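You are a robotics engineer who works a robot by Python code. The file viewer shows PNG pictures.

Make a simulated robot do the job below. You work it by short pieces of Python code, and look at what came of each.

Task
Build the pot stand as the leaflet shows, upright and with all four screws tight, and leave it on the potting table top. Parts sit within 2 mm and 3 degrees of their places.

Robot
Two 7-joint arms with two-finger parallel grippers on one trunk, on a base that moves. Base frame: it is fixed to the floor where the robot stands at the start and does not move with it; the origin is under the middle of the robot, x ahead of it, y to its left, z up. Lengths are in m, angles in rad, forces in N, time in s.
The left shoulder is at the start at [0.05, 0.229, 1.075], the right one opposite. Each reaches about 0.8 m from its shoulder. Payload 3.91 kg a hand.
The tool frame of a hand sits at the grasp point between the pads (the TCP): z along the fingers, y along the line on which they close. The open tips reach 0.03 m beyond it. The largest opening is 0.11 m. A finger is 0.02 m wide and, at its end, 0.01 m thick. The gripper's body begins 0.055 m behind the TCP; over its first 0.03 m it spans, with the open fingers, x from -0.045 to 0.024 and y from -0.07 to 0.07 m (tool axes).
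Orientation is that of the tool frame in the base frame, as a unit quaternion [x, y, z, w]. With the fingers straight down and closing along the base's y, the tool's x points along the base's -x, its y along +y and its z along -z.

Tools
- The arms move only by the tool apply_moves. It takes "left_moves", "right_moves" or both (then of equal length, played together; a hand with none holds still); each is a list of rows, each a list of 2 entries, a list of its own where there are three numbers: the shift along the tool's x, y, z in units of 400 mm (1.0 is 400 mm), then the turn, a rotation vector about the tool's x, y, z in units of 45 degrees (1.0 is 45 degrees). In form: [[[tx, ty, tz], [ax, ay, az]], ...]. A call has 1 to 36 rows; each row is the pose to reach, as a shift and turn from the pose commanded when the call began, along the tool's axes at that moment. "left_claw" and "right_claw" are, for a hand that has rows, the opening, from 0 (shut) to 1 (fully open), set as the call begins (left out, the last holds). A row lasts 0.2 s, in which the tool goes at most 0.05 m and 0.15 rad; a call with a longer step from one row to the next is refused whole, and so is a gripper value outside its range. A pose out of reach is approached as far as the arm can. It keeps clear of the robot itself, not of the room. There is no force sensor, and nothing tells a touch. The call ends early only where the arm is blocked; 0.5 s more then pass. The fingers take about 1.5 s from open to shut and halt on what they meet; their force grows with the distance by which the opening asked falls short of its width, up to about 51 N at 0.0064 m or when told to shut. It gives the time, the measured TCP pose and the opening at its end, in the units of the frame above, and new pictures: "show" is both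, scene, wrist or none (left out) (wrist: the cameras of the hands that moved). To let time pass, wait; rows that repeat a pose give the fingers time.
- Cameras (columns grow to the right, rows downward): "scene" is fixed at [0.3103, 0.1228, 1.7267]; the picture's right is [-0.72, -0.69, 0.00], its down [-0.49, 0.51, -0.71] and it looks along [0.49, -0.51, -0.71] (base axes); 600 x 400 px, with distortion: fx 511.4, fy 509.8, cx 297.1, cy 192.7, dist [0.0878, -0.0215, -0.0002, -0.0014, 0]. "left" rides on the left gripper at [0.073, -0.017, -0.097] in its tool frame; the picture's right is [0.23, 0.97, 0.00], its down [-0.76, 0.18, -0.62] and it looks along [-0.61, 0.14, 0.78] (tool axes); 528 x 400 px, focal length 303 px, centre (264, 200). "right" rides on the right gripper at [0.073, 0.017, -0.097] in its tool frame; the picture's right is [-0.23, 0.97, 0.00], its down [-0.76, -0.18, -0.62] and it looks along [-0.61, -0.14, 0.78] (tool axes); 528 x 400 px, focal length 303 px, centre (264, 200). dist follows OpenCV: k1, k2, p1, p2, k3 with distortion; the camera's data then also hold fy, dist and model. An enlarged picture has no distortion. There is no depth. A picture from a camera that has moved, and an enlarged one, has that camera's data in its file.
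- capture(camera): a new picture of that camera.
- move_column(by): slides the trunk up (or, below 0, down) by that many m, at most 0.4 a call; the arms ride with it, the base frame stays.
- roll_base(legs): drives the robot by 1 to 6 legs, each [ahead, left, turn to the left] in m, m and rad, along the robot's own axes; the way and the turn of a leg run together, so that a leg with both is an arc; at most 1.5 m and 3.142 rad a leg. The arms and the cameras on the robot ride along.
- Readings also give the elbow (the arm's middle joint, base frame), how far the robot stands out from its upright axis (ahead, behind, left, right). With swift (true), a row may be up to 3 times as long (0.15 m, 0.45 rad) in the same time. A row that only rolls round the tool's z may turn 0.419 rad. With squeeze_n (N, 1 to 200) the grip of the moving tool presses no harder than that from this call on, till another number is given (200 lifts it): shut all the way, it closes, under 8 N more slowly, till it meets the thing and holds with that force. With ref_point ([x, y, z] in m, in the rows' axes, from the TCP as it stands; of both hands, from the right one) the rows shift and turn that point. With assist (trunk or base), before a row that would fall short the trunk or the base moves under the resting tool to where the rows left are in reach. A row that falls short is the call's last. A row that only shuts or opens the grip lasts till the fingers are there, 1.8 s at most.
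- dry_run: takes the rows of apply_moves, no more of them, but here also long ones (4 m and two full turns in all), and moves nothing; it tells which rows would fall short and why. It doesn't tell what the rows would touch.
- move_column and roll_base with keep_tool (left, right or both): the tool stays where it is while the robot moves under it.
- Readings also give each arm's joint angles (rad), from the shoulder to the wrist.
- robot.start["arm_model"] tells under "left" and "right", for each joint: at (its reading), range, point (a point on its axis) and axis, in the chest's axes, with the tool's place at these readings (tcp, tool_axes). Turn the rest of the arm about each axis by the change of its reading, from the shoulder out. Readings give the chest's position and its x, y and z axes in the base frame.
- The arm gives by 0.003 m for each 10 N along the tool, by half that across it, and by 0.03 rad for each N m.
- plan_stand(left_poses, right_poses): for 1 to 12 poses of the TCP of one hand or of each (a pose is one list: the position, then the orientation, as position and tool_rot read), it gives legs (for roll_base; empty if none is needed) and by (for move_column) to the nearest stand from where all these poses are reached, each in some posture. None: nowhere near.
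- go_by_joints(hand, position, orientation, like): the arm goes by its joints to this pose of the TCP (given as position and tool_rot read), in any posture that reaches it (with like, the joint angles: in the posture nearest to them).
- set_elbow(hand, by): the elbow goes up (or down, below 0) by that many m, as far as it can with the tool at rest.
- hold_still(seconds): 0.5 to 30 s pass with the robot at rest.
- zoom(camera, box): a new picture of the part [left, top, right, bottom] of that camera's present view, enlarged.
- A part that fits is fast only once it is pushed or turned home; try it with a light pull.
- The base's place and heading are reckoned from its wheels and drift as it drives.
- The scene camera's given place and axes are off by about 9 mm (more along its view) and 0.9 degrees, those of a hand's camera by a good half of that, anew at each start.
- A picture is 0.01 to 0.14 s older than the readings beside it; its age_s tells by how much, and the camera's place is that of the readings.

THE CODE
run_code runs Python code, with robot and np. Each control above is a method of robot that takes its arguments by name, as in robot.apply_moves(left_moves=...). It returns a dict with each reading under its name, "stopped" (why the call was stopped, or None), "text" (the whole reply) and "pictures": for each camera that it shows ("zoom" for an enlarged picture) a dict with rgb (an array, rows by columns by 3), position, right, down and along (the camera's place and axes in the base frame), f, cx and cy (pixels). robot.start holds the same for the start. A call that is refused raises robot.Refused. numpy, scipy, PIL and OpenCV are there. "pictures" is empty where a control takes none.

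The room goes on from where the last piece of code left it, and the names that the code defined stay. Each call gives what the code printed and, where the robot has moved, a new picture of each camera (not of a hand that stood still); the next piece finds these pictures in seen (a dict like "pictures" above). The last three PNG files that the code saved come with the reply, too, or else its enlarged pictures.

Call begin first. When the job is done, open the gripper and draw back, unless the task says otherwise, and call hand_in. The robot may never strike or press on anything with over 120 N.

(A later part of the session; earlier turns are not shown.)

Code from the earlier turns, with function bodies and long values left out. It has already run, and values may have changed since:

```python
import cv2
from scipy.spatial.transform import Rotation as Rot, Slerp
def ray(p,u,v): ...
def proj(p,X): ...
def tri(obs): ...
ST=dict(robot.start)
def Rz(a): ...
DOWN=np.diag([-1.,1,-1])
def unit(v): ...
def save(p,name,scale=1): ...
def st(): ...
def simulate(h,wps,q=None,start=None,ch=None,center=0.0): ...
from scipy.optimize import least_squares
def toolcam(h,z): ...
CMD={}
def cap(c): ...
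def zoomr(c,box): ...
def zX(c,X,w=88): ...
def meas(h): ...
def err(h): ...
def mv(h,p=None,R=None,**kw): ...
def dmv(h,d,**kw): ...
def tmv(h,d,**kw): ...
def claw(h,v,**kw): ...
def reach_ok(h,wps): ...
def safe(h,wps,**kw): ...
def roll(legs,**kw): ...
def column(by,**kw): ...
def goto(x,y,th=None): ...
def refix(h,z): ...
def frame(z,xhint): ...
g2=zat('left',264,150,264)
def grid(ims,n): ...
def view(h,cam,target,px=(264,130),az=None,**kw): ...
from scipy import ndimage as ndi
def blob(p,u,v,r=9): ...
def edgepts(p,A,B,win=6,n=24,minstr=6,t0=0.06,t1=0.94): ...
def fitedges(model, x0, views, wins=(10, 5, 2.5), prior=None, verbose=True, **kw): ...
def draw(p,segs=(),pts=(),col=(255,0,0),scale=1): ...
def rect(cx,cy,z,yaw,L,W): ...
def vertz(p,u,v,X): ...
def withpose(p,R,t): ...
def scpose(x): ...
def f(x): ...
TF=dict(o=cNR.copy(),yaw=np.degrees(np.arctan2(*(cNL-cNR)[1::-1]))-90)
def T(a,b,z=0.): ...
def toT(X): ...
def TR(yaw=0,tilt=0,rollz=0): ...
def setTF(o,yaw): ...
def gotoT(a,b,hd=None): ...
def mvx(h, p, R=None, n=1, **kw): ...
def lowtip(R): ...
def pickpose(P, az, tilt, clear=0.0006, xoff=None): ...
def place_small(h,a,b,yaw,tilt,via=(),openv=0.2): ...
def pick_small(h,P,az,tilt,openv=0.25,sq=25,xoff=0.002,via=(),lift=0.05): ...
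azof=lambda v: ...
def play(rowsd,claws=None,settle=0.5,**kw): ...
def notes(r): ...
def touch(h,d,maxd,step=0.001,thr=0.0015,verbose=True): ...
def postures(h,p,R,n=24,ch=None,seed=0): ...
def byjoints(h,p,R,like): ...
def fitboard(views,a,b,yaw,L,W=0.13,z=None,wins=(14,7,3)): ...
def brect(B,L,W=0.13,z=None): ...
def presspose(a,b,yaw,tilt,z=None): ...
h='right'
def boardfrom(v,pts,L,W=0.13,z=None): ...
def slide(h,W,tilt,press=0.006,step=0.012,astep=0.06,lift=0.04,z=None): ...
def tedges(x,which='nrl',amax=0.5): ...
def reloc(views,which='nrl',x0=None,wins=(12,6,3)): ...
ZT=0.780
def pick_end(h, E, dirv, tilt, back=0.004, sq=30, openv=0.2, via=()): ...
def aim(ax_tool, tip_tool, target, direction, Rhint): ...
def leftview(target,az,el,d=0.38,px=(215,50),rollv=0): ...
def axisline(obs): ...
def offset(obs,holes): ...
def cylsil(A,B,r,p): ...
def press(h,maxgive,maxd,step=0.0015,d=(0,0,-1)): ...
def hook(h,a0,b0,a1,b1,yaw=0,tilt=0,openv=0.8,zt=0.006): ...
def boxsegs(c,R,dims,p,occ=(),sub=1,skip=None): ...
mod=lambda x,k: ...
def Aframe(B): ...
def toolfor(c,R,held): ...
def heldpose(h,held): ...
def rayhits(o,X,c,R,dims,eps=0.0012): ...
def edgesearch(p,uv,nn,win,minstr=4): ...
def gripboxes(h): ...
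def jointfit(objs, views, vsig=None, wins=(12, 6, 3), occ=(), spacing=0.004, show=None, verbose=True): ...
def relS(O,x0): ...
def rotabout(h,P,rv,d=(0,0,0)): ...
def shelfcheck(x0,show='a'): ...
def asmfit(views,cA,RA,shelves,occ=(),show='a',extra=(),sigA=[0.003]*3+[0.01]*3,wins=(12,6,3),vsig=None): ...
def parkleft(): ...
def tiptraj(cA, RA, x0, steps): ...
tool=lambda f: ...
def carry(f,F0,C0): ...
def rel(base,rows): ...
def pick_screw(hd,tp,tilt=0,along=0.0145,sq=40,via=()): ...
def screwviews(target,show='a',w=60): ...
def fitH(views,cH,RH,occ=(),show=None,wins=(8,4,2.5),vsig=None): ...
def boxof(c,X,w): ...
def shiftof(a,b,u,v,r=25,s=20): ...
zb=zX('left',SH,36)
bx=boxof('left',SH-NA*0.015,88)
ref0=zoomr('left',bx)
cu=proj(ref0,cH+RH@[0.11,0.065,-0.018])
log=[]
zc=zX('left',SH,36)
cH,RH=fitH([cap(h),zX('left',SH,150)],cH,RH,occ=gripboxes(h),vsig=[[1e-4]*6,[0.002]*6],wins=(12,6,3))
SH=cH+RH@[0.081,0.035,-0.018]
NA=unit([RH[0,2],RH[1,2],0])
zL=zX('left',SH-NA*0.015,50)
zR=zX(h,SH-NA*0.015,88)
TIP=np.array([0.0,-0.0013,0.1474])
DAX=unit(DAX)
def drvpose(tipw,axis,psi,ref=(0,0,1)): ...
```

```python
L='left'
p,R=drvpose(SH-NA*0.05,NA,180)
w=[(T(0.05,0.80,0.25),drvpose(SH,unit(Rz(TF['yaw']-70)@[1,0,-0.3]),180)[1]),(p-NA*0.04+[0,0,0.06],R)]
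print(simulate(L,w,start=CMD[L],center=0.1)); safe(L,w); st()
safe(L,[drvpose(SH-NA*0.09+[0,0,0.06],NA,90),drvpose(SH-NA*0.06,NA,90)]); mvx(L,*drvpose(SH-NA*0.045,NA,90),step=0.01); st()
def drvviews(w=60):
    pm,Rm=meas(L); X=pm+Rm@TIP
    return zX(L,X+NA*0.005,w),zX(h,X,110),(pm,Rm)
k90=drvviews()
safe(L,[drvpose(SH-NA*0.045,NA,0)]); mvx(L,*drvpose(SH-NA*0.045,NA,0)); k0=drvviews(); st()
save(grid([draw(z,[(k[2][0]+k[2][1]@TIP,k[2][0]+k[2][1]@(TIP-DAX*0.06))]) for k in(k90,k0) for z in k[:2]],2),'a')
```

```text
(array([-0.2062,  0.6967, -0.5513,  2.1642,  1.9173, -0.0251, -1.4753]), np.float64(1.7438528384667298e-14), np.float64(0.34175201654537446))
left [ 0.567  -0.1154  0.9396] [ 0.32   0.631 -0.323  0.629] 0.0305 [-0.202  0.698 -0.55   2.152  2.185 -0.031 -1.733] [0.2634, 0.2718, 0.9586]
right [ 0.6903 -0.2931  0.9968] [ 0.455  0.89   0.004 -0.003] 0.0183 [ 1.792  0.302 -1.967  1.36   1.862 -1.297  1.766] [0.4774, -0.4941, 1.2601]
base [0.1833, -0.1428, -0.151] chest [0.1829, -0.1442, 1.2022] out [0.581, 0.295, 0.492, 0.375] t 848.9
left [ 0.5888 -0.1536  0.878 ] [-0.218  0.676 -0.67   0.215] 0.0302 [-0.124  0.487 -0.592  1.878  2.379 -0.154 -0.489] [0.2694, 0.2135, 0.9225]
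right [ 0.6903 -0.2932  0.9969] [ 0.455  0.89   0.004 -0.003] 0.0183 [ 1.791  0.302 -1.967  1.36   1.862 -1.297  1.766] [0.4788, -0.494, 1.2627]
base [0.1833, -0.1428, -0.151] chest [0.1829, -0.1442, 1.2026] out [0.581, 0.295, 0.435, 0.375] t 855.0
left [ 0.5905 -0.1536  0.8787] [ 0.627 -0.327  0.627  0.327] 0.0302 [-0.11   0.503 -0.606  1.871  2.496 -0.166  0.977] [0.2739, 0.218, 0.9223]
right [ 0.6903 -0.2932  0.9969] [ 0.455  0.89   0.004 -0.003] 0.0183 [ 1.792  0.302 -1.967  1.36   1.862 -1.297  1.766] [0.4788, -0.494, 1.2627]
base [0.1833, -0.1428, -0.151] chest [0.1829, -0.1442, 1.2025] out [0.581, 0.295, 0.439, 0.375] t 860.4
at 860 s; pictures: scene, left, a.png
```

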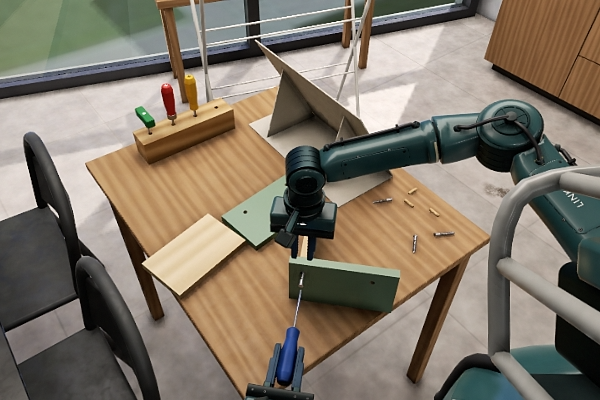

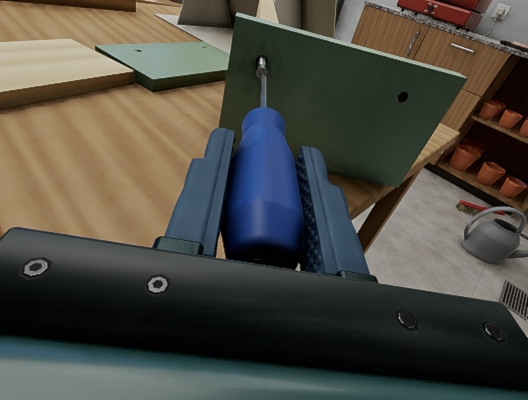

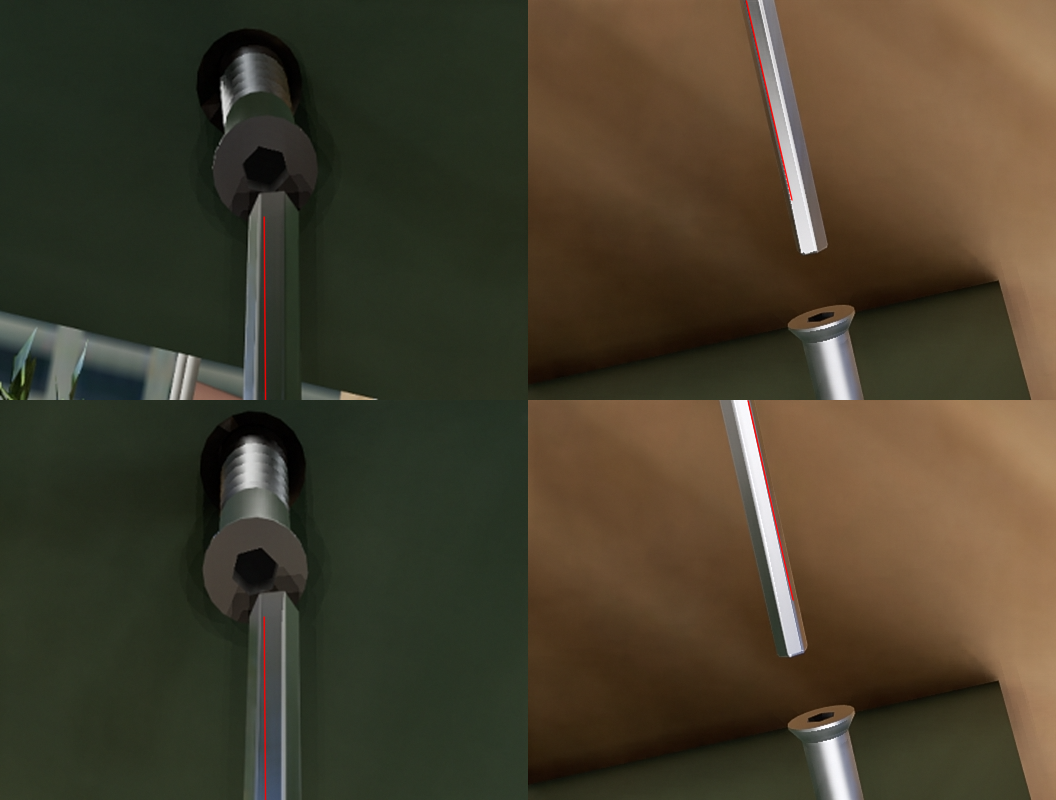

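```python
obsT=[(k90,(274,210.5),(272.5,399),(284,249),(231.5,0)),(k0,(274,210),(272.5,399),(264,253),(207,0))]
def linedist(p,A,B,uv):
    a,b=proj(p,A),proj(p,B); d=unit(b-a); return (np.array(uv)-a)@[-d[1],d[0]]
def f(x):
    tip=x[:3]; ax=unit([x[3],x[4],1]); o=[]
    for k,l0,l1,r0,r1 in obsT:
        tc=toolcam(L,k[0]); o+=list((proj(tc,tip)-l0)/1.0)+[linedist(tc,tip,tip-ax*0.03,l1)/1.0]
        pm,Rm=k[2]; X=pm+Rm@tip+x[5:8]; o+=list((proj(k[1],X)-r0)/2.5)+[linedist(k[1],X,X-Rm@ax*0.03,r1)/2.5]
    o+=list(x[5:8]/0.0015)+list((tip-ax*tip[2])[:2]/[0.002,0.0004])
    return np.array(o)
s=least_squares(f,[0,0,0.15,0,0,0,0,0],x_scale=0.001); print(s.x*1000,np.round(s.fun,1))
TIP=s.x[:3].copy(); DAX=unit([s.x[3],s.x[4],1])
HD=tri([(k90[0],265,166),(k0[0],255.5,168)]); print('head by left cam',HD,RH.T@(HD[0]-SH)*1000)
HD2=tri([(k90[0],265,166),(k0[0],255.5,168),(k0[1],293,317.5)]); print(HD2,RH.T@(HD2[0]-SH)*1000)
# hex angles
def hexang(p,pts,O,R0):
    a=[]
    for u,v in pts:
        o,d=ray(p,u,v); X=o+d*((O-o)@R0[:,2])/(d@R0[:,2]); a.append(R0.T@(X-O))
    a=np.array(a); return a
R0=frame(NA,[0,0,1]); a=hexang(k0[0],[(262,148),(277,163),(270,183),(249,187),(234,172),(241,152)],HD2[0],R0); a-=a.mean(0)
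print('socket vertices',np.degrees(np.arctan2(a[:,1],a[:,0]))%60,np.linalg.norm(a,axis=1)*1000)
a=hexang(toolcam(L,k0[0]),[(249,211),(260,193),(285,191),(299,208)],TIP,frame(DAX,[1,0,0])); print('driver vertices',np.degrees(np.arctan2(a[:,1],a[:,0]))%60,np.linalg.norm(a,axis=1)*1000)
```

```text
[ -1.7481   0.0528 155.6716   0.2799  -0.4855  -0.9139   0.5087  -0.1449] [ 0.1 -0.2 -0.1  0.5 -0.1  0.9  0.1  0.3 -0.1  0.2  0.1 -0.4 -0.6  0.3 -0.1 -0.9  0.3]
head by left cam (array([ 0.6857, -0.2864,  0.8782]), [0.00019907973283603766, 0.00019907973283602074]) [ -0.1039  -0.9541 -28.5009]
(array([ 0.6855, -0.2862,  0.8782]), [0.00015333074032670377, 0.0002713482443828937, 0.00016165712275916915]) [ -0.2117  -0.9079 -28.7292]
socket vertices [5.9626 5.2708 2.5161 6.0547 5.5118 2.6947] [1.886  2.0878 1.9809 1.8944 2.0902 1.9732]
driver vertices [15.0631  6.5777 16.7673 11.4428] [2.3399 2.0345 2.0098 2.3255]
at 860 s; pictures: none, as the robot has not moved
```

```python
dmv(L,-NA*0.06)
def holdshelf(cH,RH,x0,along=0.06,yawflip=False):
    G=cH+RH@[x0,0.045,along]; G[2]=ZT+0.11; n=unit([RH[0,2],RH[1,2],0]); R=Rz(azof(n))@DOWN
    safe(h,[(G+[0,0,0.085],R)],claw=0.4); mvx(h,G+[0,0,0.06],R); dmv(h,[0,0,-0.06],step=0.015); 
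    e0=err(h); w=claw(h,0,squeeze_n=200); print('hold',w,e0,err(h))
holdshelf(cH,RH,0.081)
sh=Rz(TF['yaw'])@[-0.022,0.0,0]; dmv(h,sh,step=0.005); print(err(h)); cH=cH+sh
mv(L,*drvpose(SH+sh-NA*0.05,NA,0),step=0.015)
cH,RH=fitH([cap(L),zX(L,cH,200)],cH,RH,occ=gripboxes(L)+[(meas(L)[0]+meas(L)[1]@[0,0,0.02],meas(L)[1],[0.034,0.034,0.12])],show='b')
SH=cH+RH@[0.081,0.035,-0.018]; NA=unit([RH[0,2],RH[1,2],0]); print(toT(SH))
mvx(L,*drvpose(SH-NA*0.036+[0,0,-0.001],NA,-67.8),step=0.01)
def dv(show='a'):
    pm,Rm=meas(L); X=pm+Rm@TIP; a=zoomr(L,[230,45,296,95]); b=zX('scene',X+NA*0.012,40)
    if show: save(grid([a,b],2),show)
    return a,b
a,b=dv(); st()
```

```text
hold 0.0179 (array([ 1.4147, -0.8   ,  0.095 ]), array([ 1.7272, -5.255 ,  2.0533])) (array([ 1.0924, -0.7627,  0.159 ]), array([-1.8453, -3.152 ,  2.0578]))
(array([ 1.164 , -0.1543,  0.6531]), array([-0.26  , -5.3871,  3.0368]))
joint n 261 med 0.19 inl 0.97
A moved [-0.8611 -1.2103  1.5032] [-0.018   0.0259 -0.303 ]
[0.1053 0.475  0.1006]
left [ 0.572  -0.1493  0.8816] [0.702 0.079 0.338 0.622] 0.0302 [-0.187  0.49  -0.571  1.908  2.429 -0.183  2.183] [0.2554, 0.2156, 0.9238]
right [ 0.724 -0.368  0.89 ] [ 0.458  0.889 -0.001  0.   ] 0.0179 [ 1.566  0.319 -2.028  1.091  1.791 -1.166  1.524] [0.4817, -0.5035, 1.1957]
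base [0.1833, -0.1428, -0.151] chest [0.1826, -0.1423, 1.2042] out [0.627, 0.295, 0.435, 0.383] t 875.8
at 876 s; pictures: scene, right, left, b.png, a.png
```

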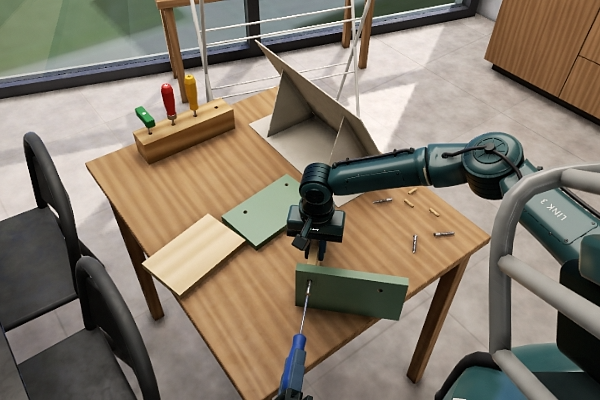

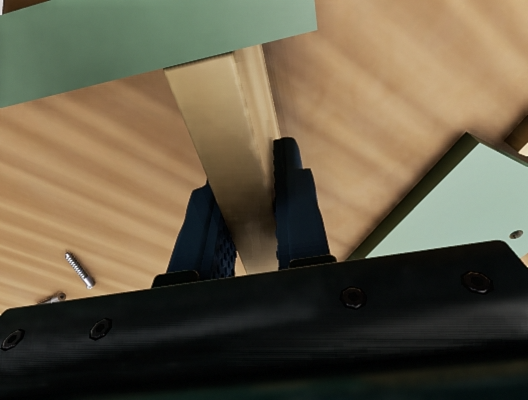

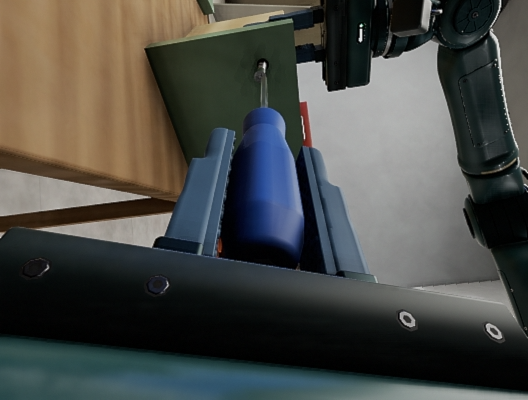

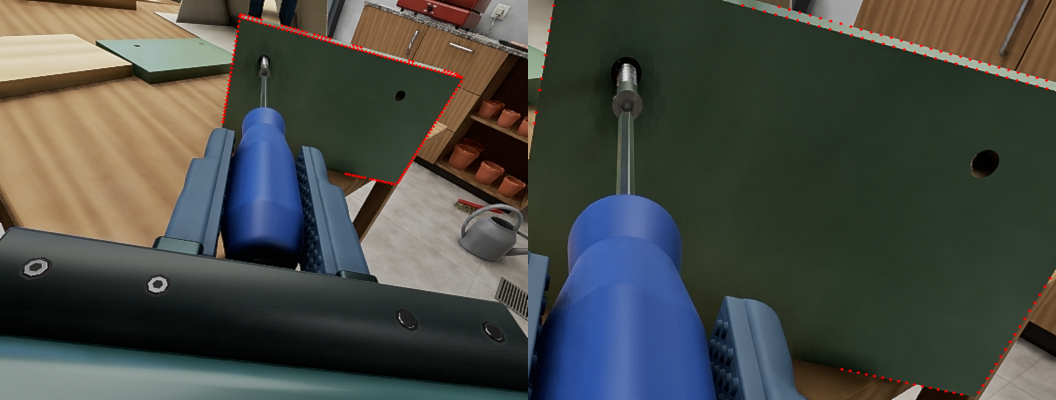

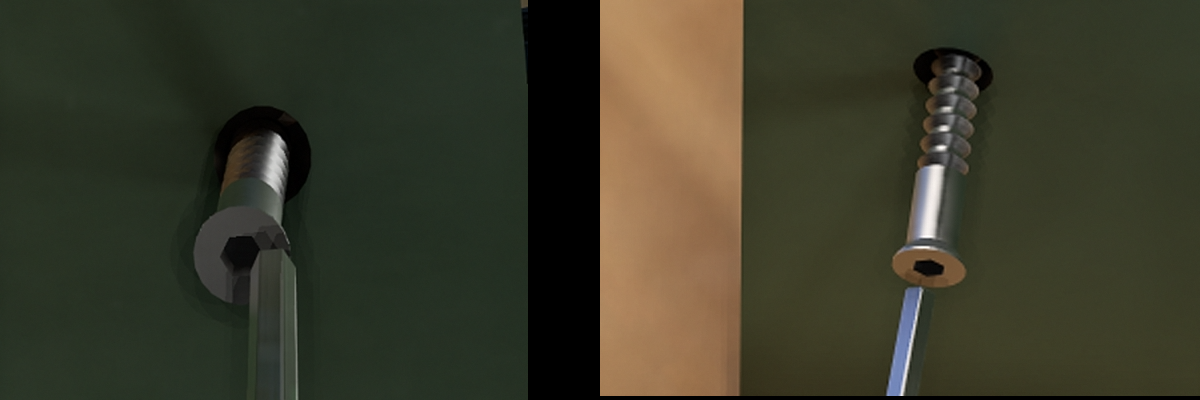

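```python
def tipuv(a): return proj(toolcam(L,a),TIP)
def relhead(a,b,hl,hs,ts):
    H,e1=tri([(a,*hl),(b,*hs)]); Tt,e2=tri([(a,*tipuv(a)),(b,*ts)]); d=H-Tt
    print('head-tip (side,up,axial) mm',np.array([d@np.cross([0,0,1],NA),d[2],d@NA])*1000,'res',round(e1[0]*1000,2),round(e2[0]*1000,2)); return d
print(tipuv(a))
d=relhead(a,b,(241,254),(329,268),(318,297))
dmv(L,d-NA*0.003); a,b=dv()
```

```text
[273.3014 265.4644]
head-tip (side,up,axial) mm [-0.5226 -3.463   7.1162] res 2.47 2.48
at 877 s; pictures: scene, left, a.png
```

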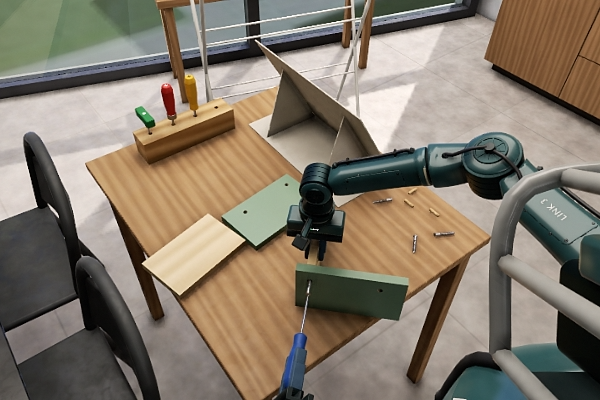

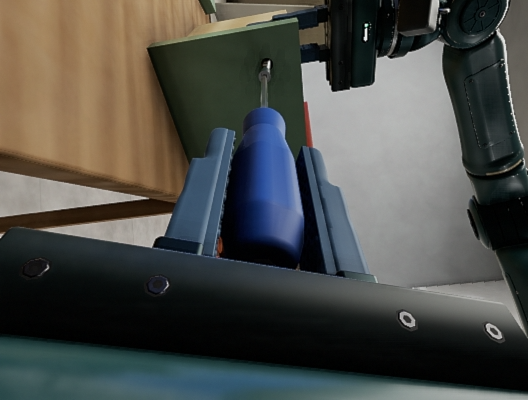

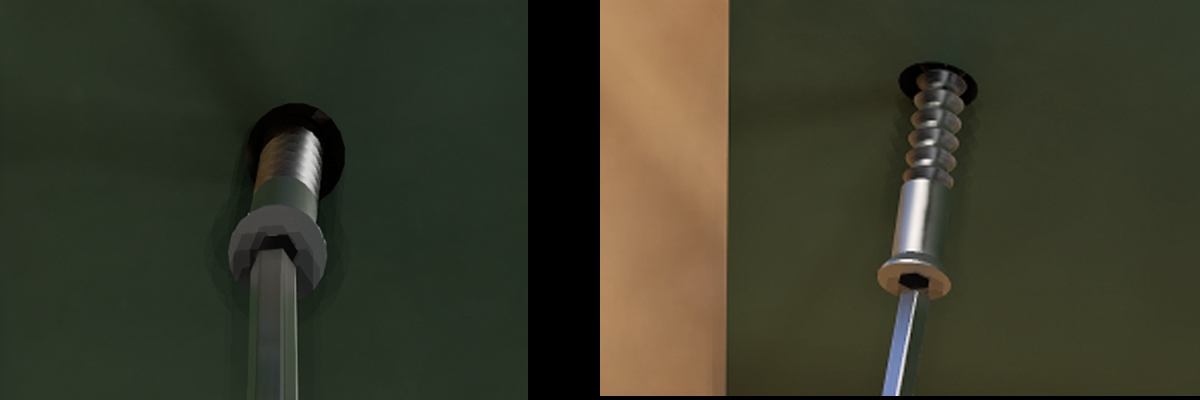

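```python
d=relhead(a,b,(278,252),(314.5,281),(313.5,299))
lat=d-NA*(d@NA); dmv(L,lat); a1,b1=dv(None)
log=press(L,0.002,0.009,step=0.001,d=NA); a,b=dv(None); save(grid([a1,b1,a,b],2),'a'); print(err(L),err(h))
```

```text
head-tip (side,up,axial) mm [0.3355 0.5228 2.5564] res 2.55 2.44
travel,give [(1.3, -0.3), (1.8, 0.2), (3.2, -0.2), (3.7, 0.3), (5.2, -0.2), (5.2, 0.8), (6.1, 0.9), (6.0, 2.0), (6.5, 2.5)]
(array([-1.5668,  2.195 ,  0.8773]), array([-2.2011,  1.5195,  2.3188])) (array([ 1.7031, -1.4642, -0.6476]), array([-1.4547, -1.5467, -1.1794]))
at 887 s; pictures: scene, left, a.png
```

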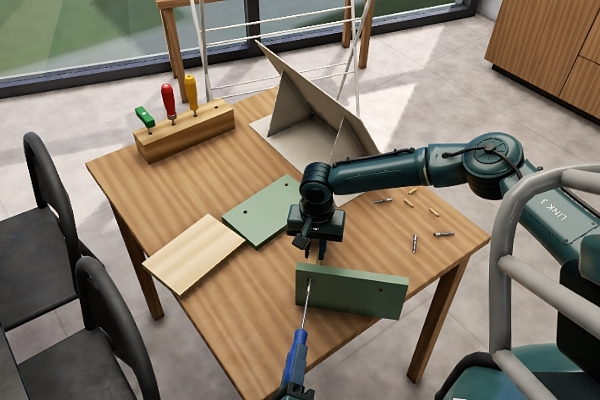

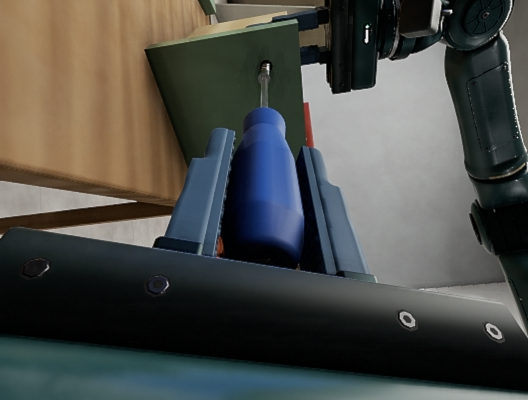

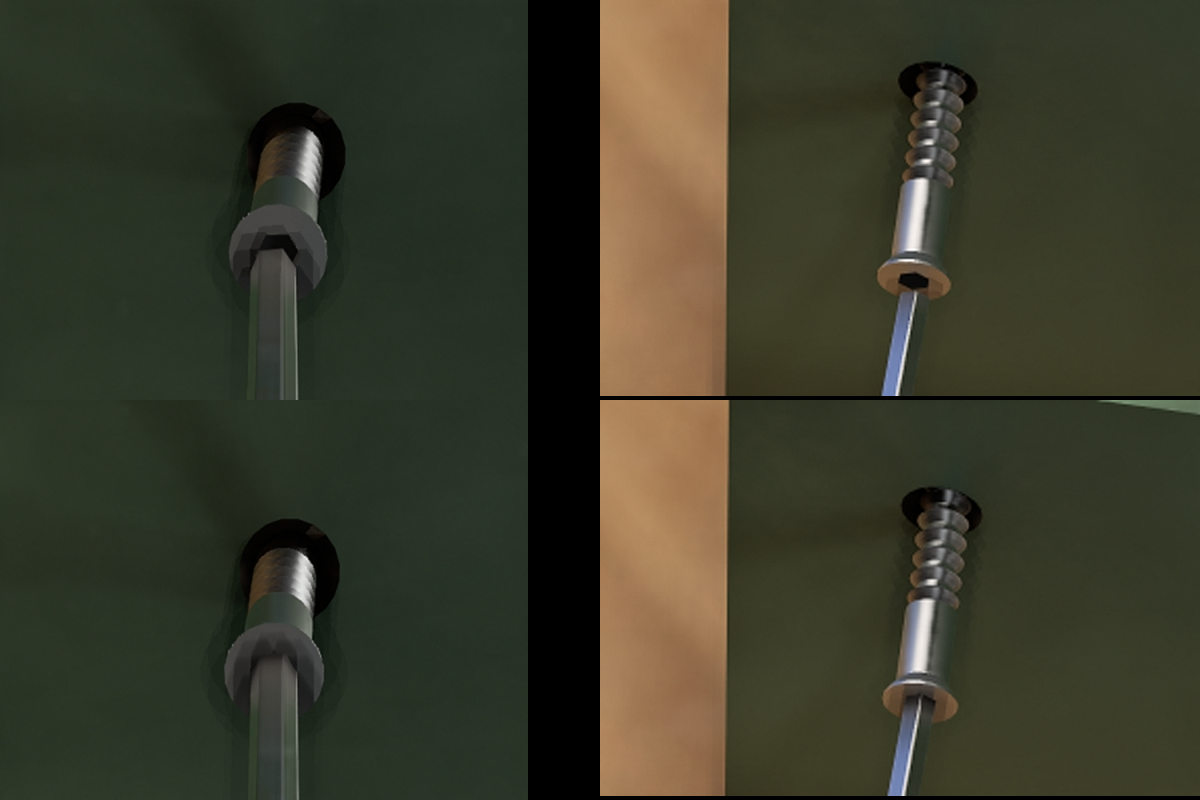

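```python
PSI=-67.8
def spin(deg,adv,settle=0.5):
    global PSI
    p0,R0=CMD[L]; X=p0+R0@TIP; ax=R0@DAX; n=max(1,int(np.ceil(abs(np.radians(deg))/0.14))); rows=[]
    for i in range(1,n+1):
        R=Rot.from_rotvec(AXW*np.radians(deg)*i/n).as_matrix()@R0; rows.append((X+AXW*adv*i/n-R@TIP,R))
    r=play({L:rows},settle=settle); PSI+=deg; return r
AXW=CMD[L][1]@DAX; print(AXW,NA)
def dstate():
    pm,Rm=meas(L); pc,Rc=CMD[L]; X=pm+Rm@TIP; e=X-(pc+Rc@TIP); tw=-Rot.from_matrix(Rm@Rc.T).as_rotvec()@AXW
    s=np.cross(UP,AXW)
    return dict(psi=round(PSI),tip=np.round(np.array([(X-SH)@s,(X-SH)@UP,(X-SH)@AXW])*1000,1).tolist(),give=round(float(-e@AXW*1000),1),twist=round(float(tw*1000),1),j7=ST['left_joint angles'][6],w=ST['left_grip_width'])
UP=np.array([0,0,1.]); print(dstate()); ims=[]
for k in range(3):
    spin(90,0.00075); print(dstate()); ims+=list(dv(None))
save(grid(ims[0::2]+ims[1::2],3),'a')
```

```text
[ 0.5727 -0.8197 -0.0035] [ 0.5765 -0.8171  0.    ]
{'psi': -68, 'tip': [-0.9, -2.9, -25.3], 'give': 2.7, 'twist': 2.5, 'j7': 2.19, 'w': 0.0302}
{'psi': 22, 'tip': [0.3, -3.2, -24.2], 'give': 2.3, 'twist': 9.3, 'j7': 1.086, 'w': 0.0302}
{'psi': 112, 'tip': [0.5, -2.4, -22.1], 'give': 1.0, 'twist': 6.5, 'j7': -0.436, 'w': 0.0302}
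{'psi': 202, 'tip': [1.0, -0.9, -21.1], 'give': 0.7, 'twist': 11.4, 'j7': -2.023, 'w': 0.0302}
at 896 s; pictures: scene, left, a.png
```

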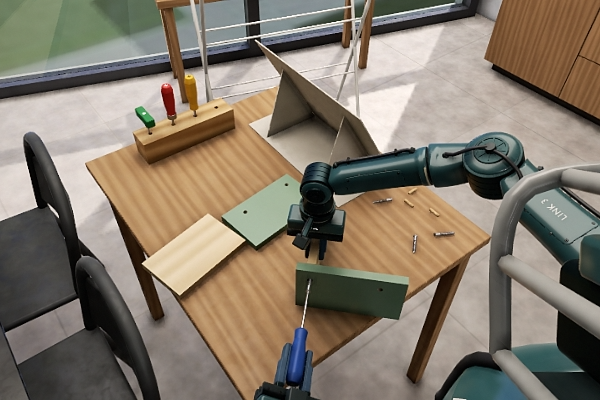

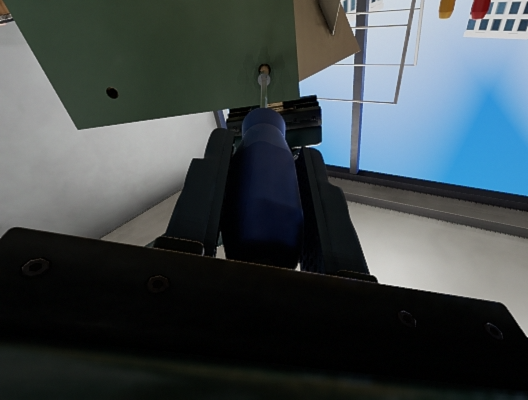

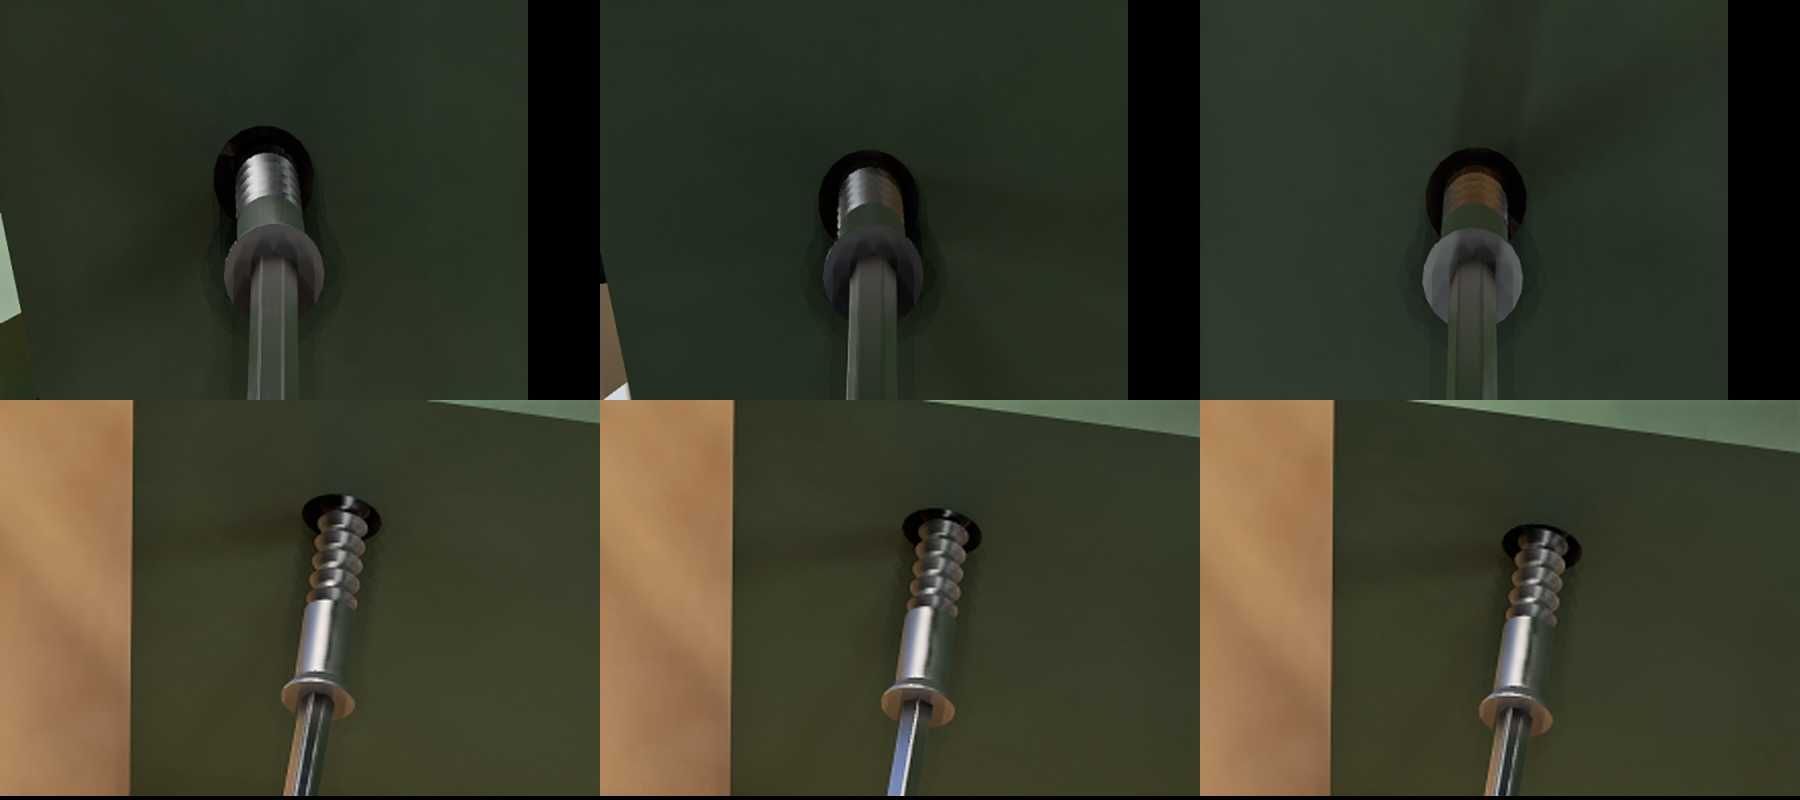

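```python
def tipw():
    pm,Rm=meas(L); return pm+Rm@TIP
def findhead(gap,r=0.00495,rng_=0.004,a=None):
    a=zoomr(L,[230,45,296,95]) if a is None else a; tc=toolcam(L,a)
    im=cv2.GaussianBlur(a['rgb'].astype(np.float32),(0,0),1.2)
    th=np.radians(np.arange(0,360,5)); ring=np.c_[np.cos(th),np.sin(th),0*th]; C=TIP+DAX*gap
    uv0=proj(tc,C+ring*r); c0=proj(tc,C); nn=uv0-c0; nn/=np.linalg.norm(nn,axis=1)[:,None]; tu=proj(tc,TIP)
    J=np.array([proj(tc,C+[1e-3,0,0])-c0,proj(tc,C+[0,1e-3,0])-c0]).T
    def score(D):
        q=uv0[None]+(D@J.T)[:,None,:]; m=~((np.abs(q[...,0]-tu[0])<31)&(q[...,1]>tu[1]-24))
        s=lambda q:np.stack([ndi.map_coordinates(im[:,:,c],[q[...,1],q[...,0]],order=1,mode='nearest') for c in range(3)],-1)
        g=np.minimum(np.linalg.norm(s(q-nn*2)-s(q+nn*2),axis=-1),25)
        return (g*m).sum(1)/m.sum(1)
    g=np.arange(-rng_*1000,rng_*1000+.01,0.1); D=np.array(np.meshgrid(g,g)).reshape(2,-1).T; sc=score(D); best=D[np.argmax(sc)]
    g=np.arange(-0.2,0.21,0.025); D=best+np.array(np.meshgrid(g,g)).reshape(2,-1).T; sc=score(D); w=np.clip(sc-0.97*sc.max(),0,None); best=w@D/w.sum()
    img=a['rgb'].copy()
    for u in uv0+J@best: cv2.circle(img,tuple(np.round(u).astype(int).tolist()),1,(255,0,0),-1)
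    return np.r_[best/1000,0],float(sc.max()),img
DEPTH=0.003
print(findhead(-DEPTH)[:2])
def backout(gap=0.003):
    global S_IN
    S_IN=tipw()@AXW
    give=(CMD[L][0]+CMD[L][1]@TIP)@AXW-S_IN
    dmv(L,-AXW*(give+DEPTH+gap+0.001),step=0.003)
def centre(tol=0.00025,n=6):
    log=[]
    for i in range(n):
        gap=S_IN-DEPTH-tipw()@AXW; d,sc,img=findhead(gap); log.append((round(gap*1000,1),np.round(d[:2]*1000,2).tolist(),round(sc)))
        if np.linalg.norm(d)<tol: break
        dmv(L,CMD[L][1]@d*(1.0 if np.linalg.norm(d)>0.0006 else 0.8)+AXW*max(0,gap-0.002)*0.6)
    print('  centre',log); return img
backout(); i1=findhead(S_IN-DEPTH-tipw()@AXW); print(i1[:2],dstate())
spin(-300,0); i2=centre(); print(dstate()); a,b=dv(None); save(grid([i1[2],i2,b],3),'a')
```

```text
(array([-0.0004,  0.    ,  0.    ]), 25.0)
(array([-0.0015,  0.0003,  0.    ]), 24.974942888532365) {'psi': 202, 'tip': [0.3, -1.3, -28.1], 'give': -0.0, 'twist': 0.6, 'j7': -2.042, 'w': 0.0302}
  centre [(np.float64(3.2), [1.27, 2.78], 23), (np.float64(2.1), [0.32, 0.88], 22), (np.float64(3.1), [0.24, -0.33], 23), (np.float64(2.8), [0.12, -0.37], 22), (np.float64(2.7), [0.13, -0.38], 21), (np.float64(2.7), [0.06, -0.38], 23)]
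{'psi': -98, 'tip': [-0.3, 0.1, -27.4], 'give': 2.0, 'twist': 0.2, 'j7': 2.503, 'w': 0.0302}
at 912 s; pictures: scene, left, a.png
```

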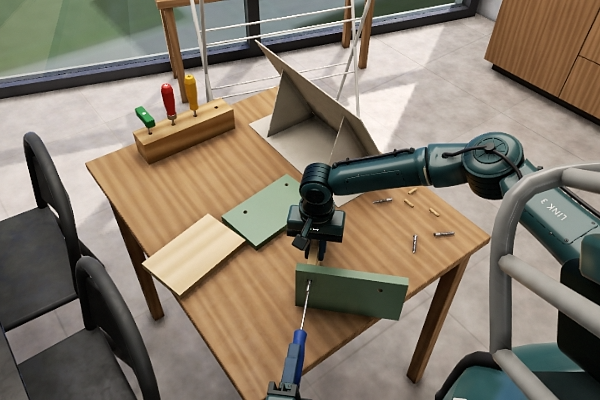

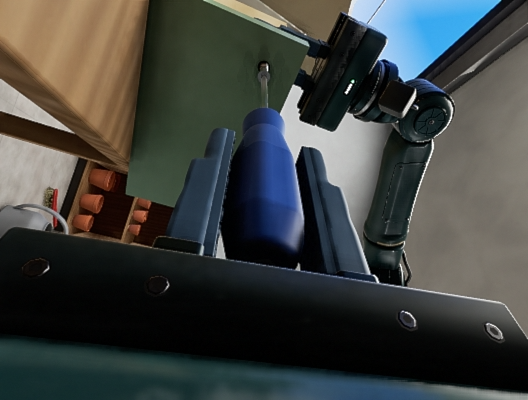

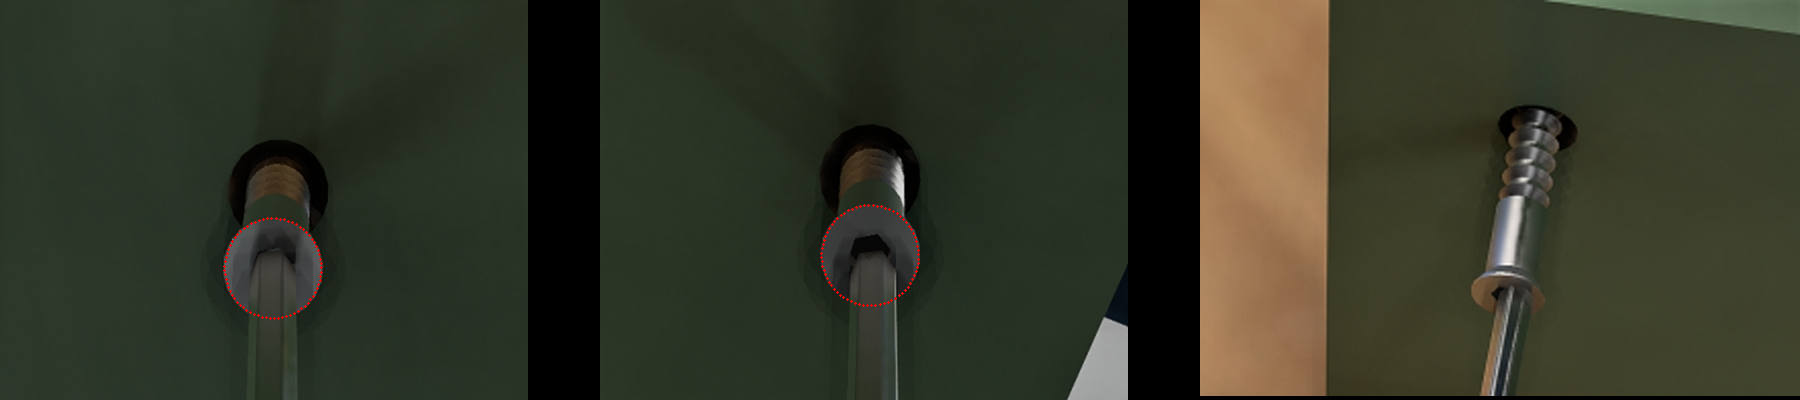

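```python
DEPTH=0.0058
dmv(L,-AXW*0.0045); print(dstate()); S_IN=(SH@AXW-0.0277)+DEPTH
i2=centre(); a,b=dv(None); print(dstate())
log=press(L,0.002,0.012,step=0.0015,d=AXW); print(dstate()); i3=findhead(-0.0045); print(i3[:2]); a2,b2=dv(None); save(grid([i2,b,i3[2],b2],2),'a')
```

```text
{'psi': -98, 'tip': [0.3, -0.5, -30.3], 'give': 0.4, 'twist': 0.3, 'j7': 2.505, 'w': 0.0302}
  centre [(np.float64(2.6), [-0.37, 0.12], 21), (np.float64(2.6), [-0.36, 0.12], 23), (np.float64(2.5), [-0.36, 0.08], 23), (np.float64(1.8), [0.77, 0.38], 23), (np.float64(1.1), [-0.02, 0.39], 23), (np.float64(1.2), [-0.83, 0.07], 21)]
{'psi': -98, 'tip': [0.7, 0.1, -28.4], 'give': -0.5, 'twist': 0.8, 'j7': 2.505, 'w': 0.0302}
travel,give [(1.2, 0.3), (1.8, 1.2), (2.4, 2.1)]
{'psi': -98, 'tip': [-0.1, 0.3, -26.0], 'give': 1.6, 'twist': -0.2, 'j7': 2.506, 'w': 0.0302}
(array([ 0.0022, -0.0014,  0.    ]), 22.874075753348215)
at 921 s; pictures: scene, a.png
```

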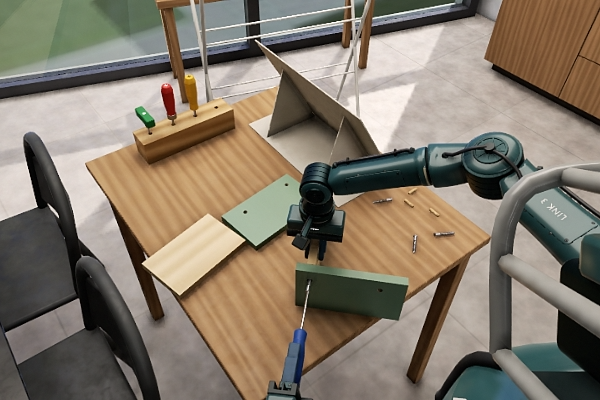

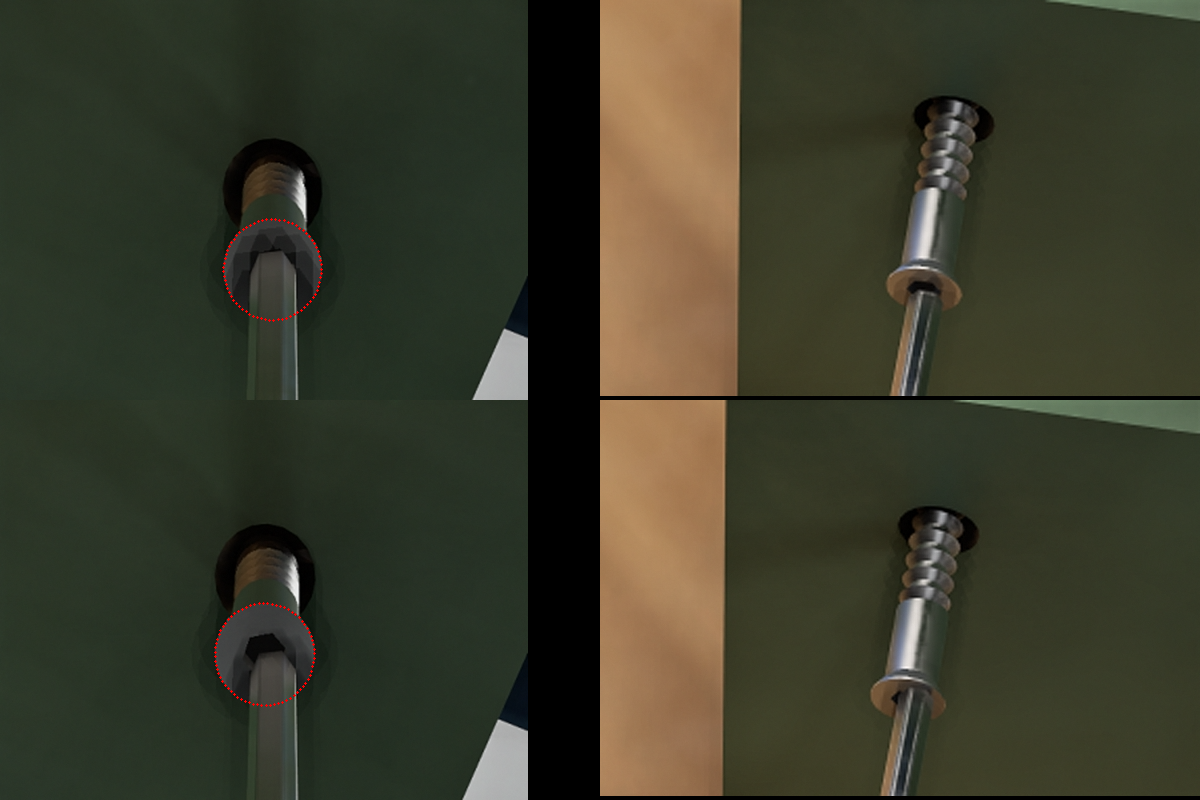

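```python
ims=[]
for i in range(6):
    d,sc,img=findhead(0.0); s=dstate(); print(np.round(d[:2]*1000,2),s['tip'],s['give']); ims.append(img)
    if s['tip'][2]>-24.8: break
    dmv(L,CMD[L][1]@d*0.7)
save(grid([im[150:350,170:370] for im in ims],6),'a')
```

```text
[ 0.84 -1.1 ] [-0.1, 0.3, -26.0] 1.6
[ 0.84 -1.05] [0.2, 0.9, -25.7] 1.3
[ 0.87 -1.05] [0.5, 1.3, -25.7] 1.3
[-1.34  0.24] [1.6, -1.4, -25.0] 0.6
[-1.29  0.28] [0.4, -1.1, -24.9] 0.5
[-1.33  0.29] [0.8, -1.0, -24.4] -0.0
at 927 s; pictures: scene, a.png
```

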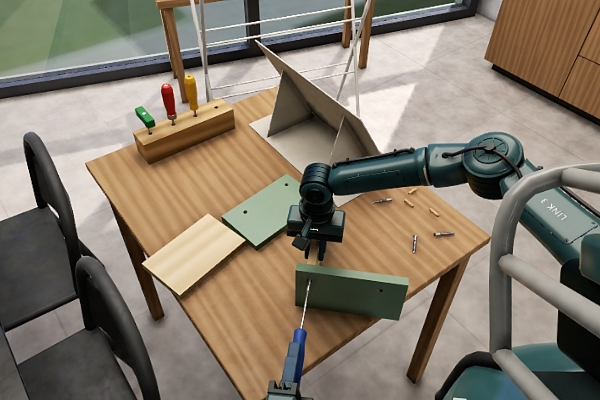

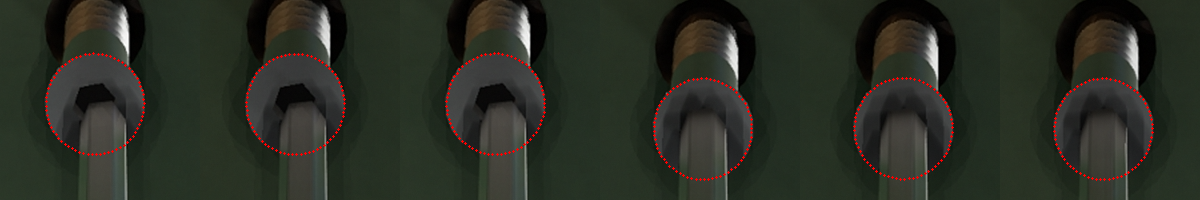

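```python
ENG=np.array([-0.00133,0.00022,0]); AIM=np.array([-0.0004,0.0001,0]); DEPTH=0.0045
def give(): return (CMD[L][0]+CMD[L][1]@TIP-tipw())@AXW
def preload(g): 
    dmv(L,AXW*np.clip(g-give(),-0.004,0.004))
def engaged(tol=0.00035):
    d,sc,img=findhead(0.0); return np.linalg.norm(d-ENG)<tol,d,img
def engage(verbose=False,pre=0.0015):
    log=[]
    for i in range(12):
        gap=S_IN-DEPTH-tipw()@AXW
        if give()>0.0012 and gap<0.001: break
        d,sc,img=findhead(max(gap,0)); e=d-AIM; log.append((round(float(gap*1000),1),np.round(e[:2]*1000,1).tolist()))
        if gap<-0.0005: e=e*0
        dmv(L,CMD[L][1]@e*0.8+AXW*0.0014)
    tot=np.zeros(3)
    for i in range(10):
        ok,d,img=engaged()
        if ok and give()>0.0006: 
            if np.linalg.norm(tot)>0.001: dmv(L,-tot*0.4)
            if verbose: print('  ',log)
            return True,i
        if ok: preload(pre+0.0005); continue
        e=d-AIM; log.append(('c',np.round(e[:2]*1000,1).tolist(),round(float(give()*1000),1)))
        m=CMD[L][1]@(unit(e)*np.clip(np.linalg.norm(e)*0.7,0.0005,0.001)); tot+=m; dmv(L,m+AXW*np.clip(pre-give(),-0.001,0.001))
        if np.linalg.norm(tot)>0.005: break
    print('  FAILED',log); return False,-1
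PITCH=0.0036
def stroke(total=300,parts=3,maxtw=0.03,pre=0.002):
    out=[]
    for k in range(parts):
        preload(pre); spin(total/parts,PITCH*total/parts/360); s=dstate(); ok,d,img=engaged(0.0005); out.append((s['tip'][2],s['give'],s['twist'],bool(ok)))
        if s['twist']>maxtw*1000: break
    print('stroke',out,'j7',s['j7'],'w',s['w']); return all(o[3] for o in out),s
def reset(back=300):
    backout(0.004); spin(-back,0)
SBOX=boxof('scene',SH-NA*0.012,40); ims=[zoomr('scene',SBOX)]
for n in range(3):
    ok,s=stroke(); ims.append(zoomr('scene',SBOX))
    if not ok: break
    reset(); ok,i=engage(True); print('engage',ok,i)
    if not ok: break
save(grid([im['rgb'][:,200:400] for im in ims],4),'a')
```

```text
stroke [(-21.5, 0.1, 8.8, False), (-19.5, 1.0, 11.0, False), (-18.3, 1.9, 11.5, False)] j7 -2.012 w 0.0302
at 941 s; pictures: scene, left, a.png
```

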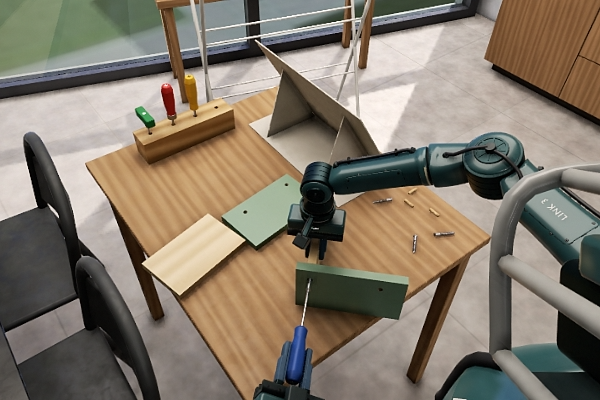

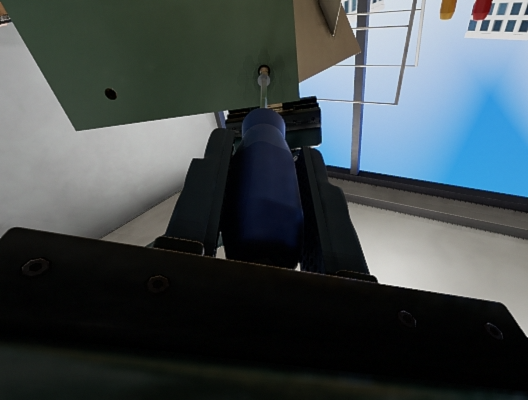

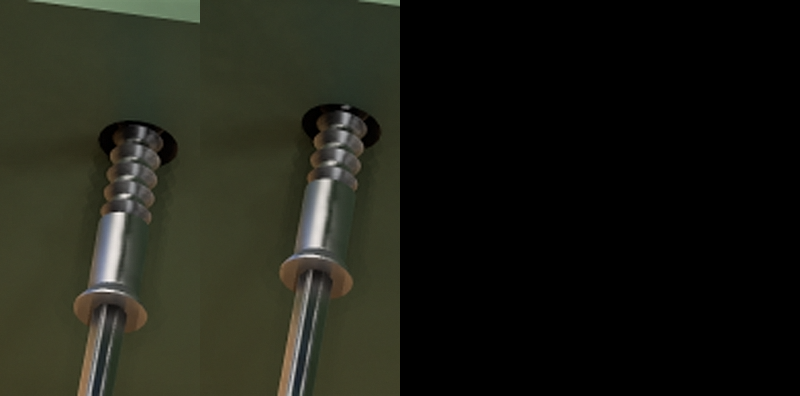

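```python
d,sc,img=findhead(0.0); print(d,sc,err(h),dstate()); z=zoomr(L,[200,60,332,160]); save(grid([img,z,g2],3),'a')
```

```text
[-0.0019  0.0001  0.    ] 24.98145435474537 (array([ 1.912 , -2.8936,  0.2739]), array([ 1.302 , -6.3164, -1.0808])) {'psi': 202, 'tip': [1.5, -2.1, -18.3], 'give': 1.9, 'twist': 11.5, 'j7': -2.012, 'w': 0.0302}
at 941 s; pictures: a.png
```

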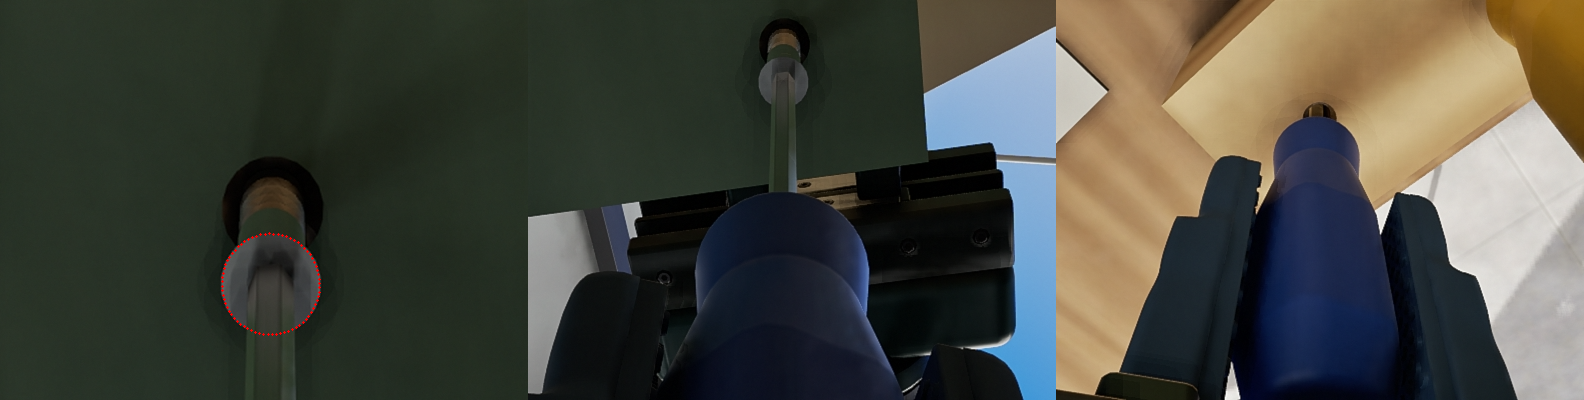

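```python
HOLDER='right'
def srel(): return tipw()@AXW-(meas(HOLDER)[0]@AXW if HOLDER else 0)
DEPTH=0.0035
def backout(gap=0.004):
    global S_IN,ENG,AIM
    S_IN=srel(); d,sc,img=findhead(0.0); ENG=d.copy(); AIM=ENG+[DEPTH*0.29,-0.0002,0]
    dmv(L,-AXW*(max(give(),0)+DEPTH+gap+0.002),step=0.003)
def engage(verbose=False,pre=0.0013):
    log=[]
    for i in range(12):
        gap=S_IN-DEPTH-srel()
        if (give()>0.0013 and gap<0.001) or gap<-DEPTH+0.0005: break
        d,sc,img=findhead(max(gap,0)); e=d-AIM; log.append((round(float(gap*1000),1),np.round(e[:2]*1000,1).tolist()))
        if gap<-0.0005: e=e*0
        dmv(L,CMD[L][1]@e*0.8+AXW*0.0014)
    tot=np.zeros(3)
    for i in range(12):
        ok,d,img=engaged(0.0004); gap=S_IN-DEPTH-srel()
        if ok and gap<-DEPTH*0.45: 
            if np.linalg.norm(tot)>0.001: dmv(L,-tot*0.4)
            if verbose: print('  ',log,'depth',round(-gap*1000,1))
            return True,i
        e=d-AIM; log.append(('c',np.round(e[:2]*1000,1).tolist(),round(float(give()*1000),1),round(float(gap*1000),1)))
        if ok and give()<pre+0.0005: dmv(L,AXW*0.001); continue
        m=CMD[L][1]@(unit(e)*np.clip(np.linalg.norm(e)*0.7,0.0005,0.001)); tot+=m; dmv(L,m+AXW*np.clip(pre-give(),-0.001,0.001))
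        if np.linalg.norm(tot)>0.005: break
    print('  FAILED',log); return False,-1
def stroke(total=300,parts=3,maxtw=0.03,pre=0.0013):
    out=[]; last=findhead(0.0)[0]; good=True
    for k in range(parts):
        preload(pre); spin(total/parts,PITCH*total/parts/360); s=dstate(); d=findhead(0.0)[0]; ch=np.linalg.norm(d-last); last=d
        good&=ch<0.0007; out.append((round(float(srel()*1000),1),s['give'],s['twist'],round(float(ch*1000),1)))
        if s['twist']>maxtw*1000: break
    print('stroke',out,'j7',s['j7'],'w',s['w'],'sig',np.round(last[:2]*1000,2)); return good,s
ims=[]
for n in range(3):
    reset(); ok,i=engage(True)
    if not ok: break
    ok,s=stroke(); ims.append(zoomr('scene',SBOX))
    if not ok: break
if ims: save(grid([im['rgb'][:,200:400] for im in ims],3),'a')
```

```text
[(1.5, [1.9, 1.6]), (-0.4, [0.0, -0.1]), (-0.9, [-0.5, 0.1]), (-2.3, [-0.3, 0.1])] depth 3.2
stroke [(-95.4, 0.1, 11.8, 0.2), (-95.2, 0.9, 10.5, 0.1), (-93.6, 1.0, 8.4, 0.0)] j7 -1.977 w 0.0304 sig [-1.76  0.23]
   [(3.4, [0.5, -0.0]), (2.4, [-0.1, -0.9]), (1.5, [-0.6, 0.2]), (-0.2, [0.2, 0.4]), (-1.5, [-0.5, 0.1]), (-2.6, [-1.0, 0.2])] depth 3.1
stroke [(-93.2, 0.7, 9.0, 0.0), (-92.2, 0.8, 12.1, 0.0), (-91.3, 0.7, 11.9, 0.0)] j7 -1.986 w 0.0304 sig [-1.67  0.28]
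   [(2.2, [-0.1, 0.7]), (2.0, [-0.4, -0.1]), (1.1, [0.2, 0.2]), (-0.1, [-0.2, 0.0]), (-1.4, [-0.6, 0.1])] depth 3.3
stroke [(-91.1, 0.8, 10.0, 0.1), (-89.9, 0.5, 6.9, 0.0), (-88.7, 1.0, 12.3, 0.0)] j7 -1.974 w 0.0304 sig [-1.59  0.27]
at 1028 s; pictures: scene, left, a.png
```

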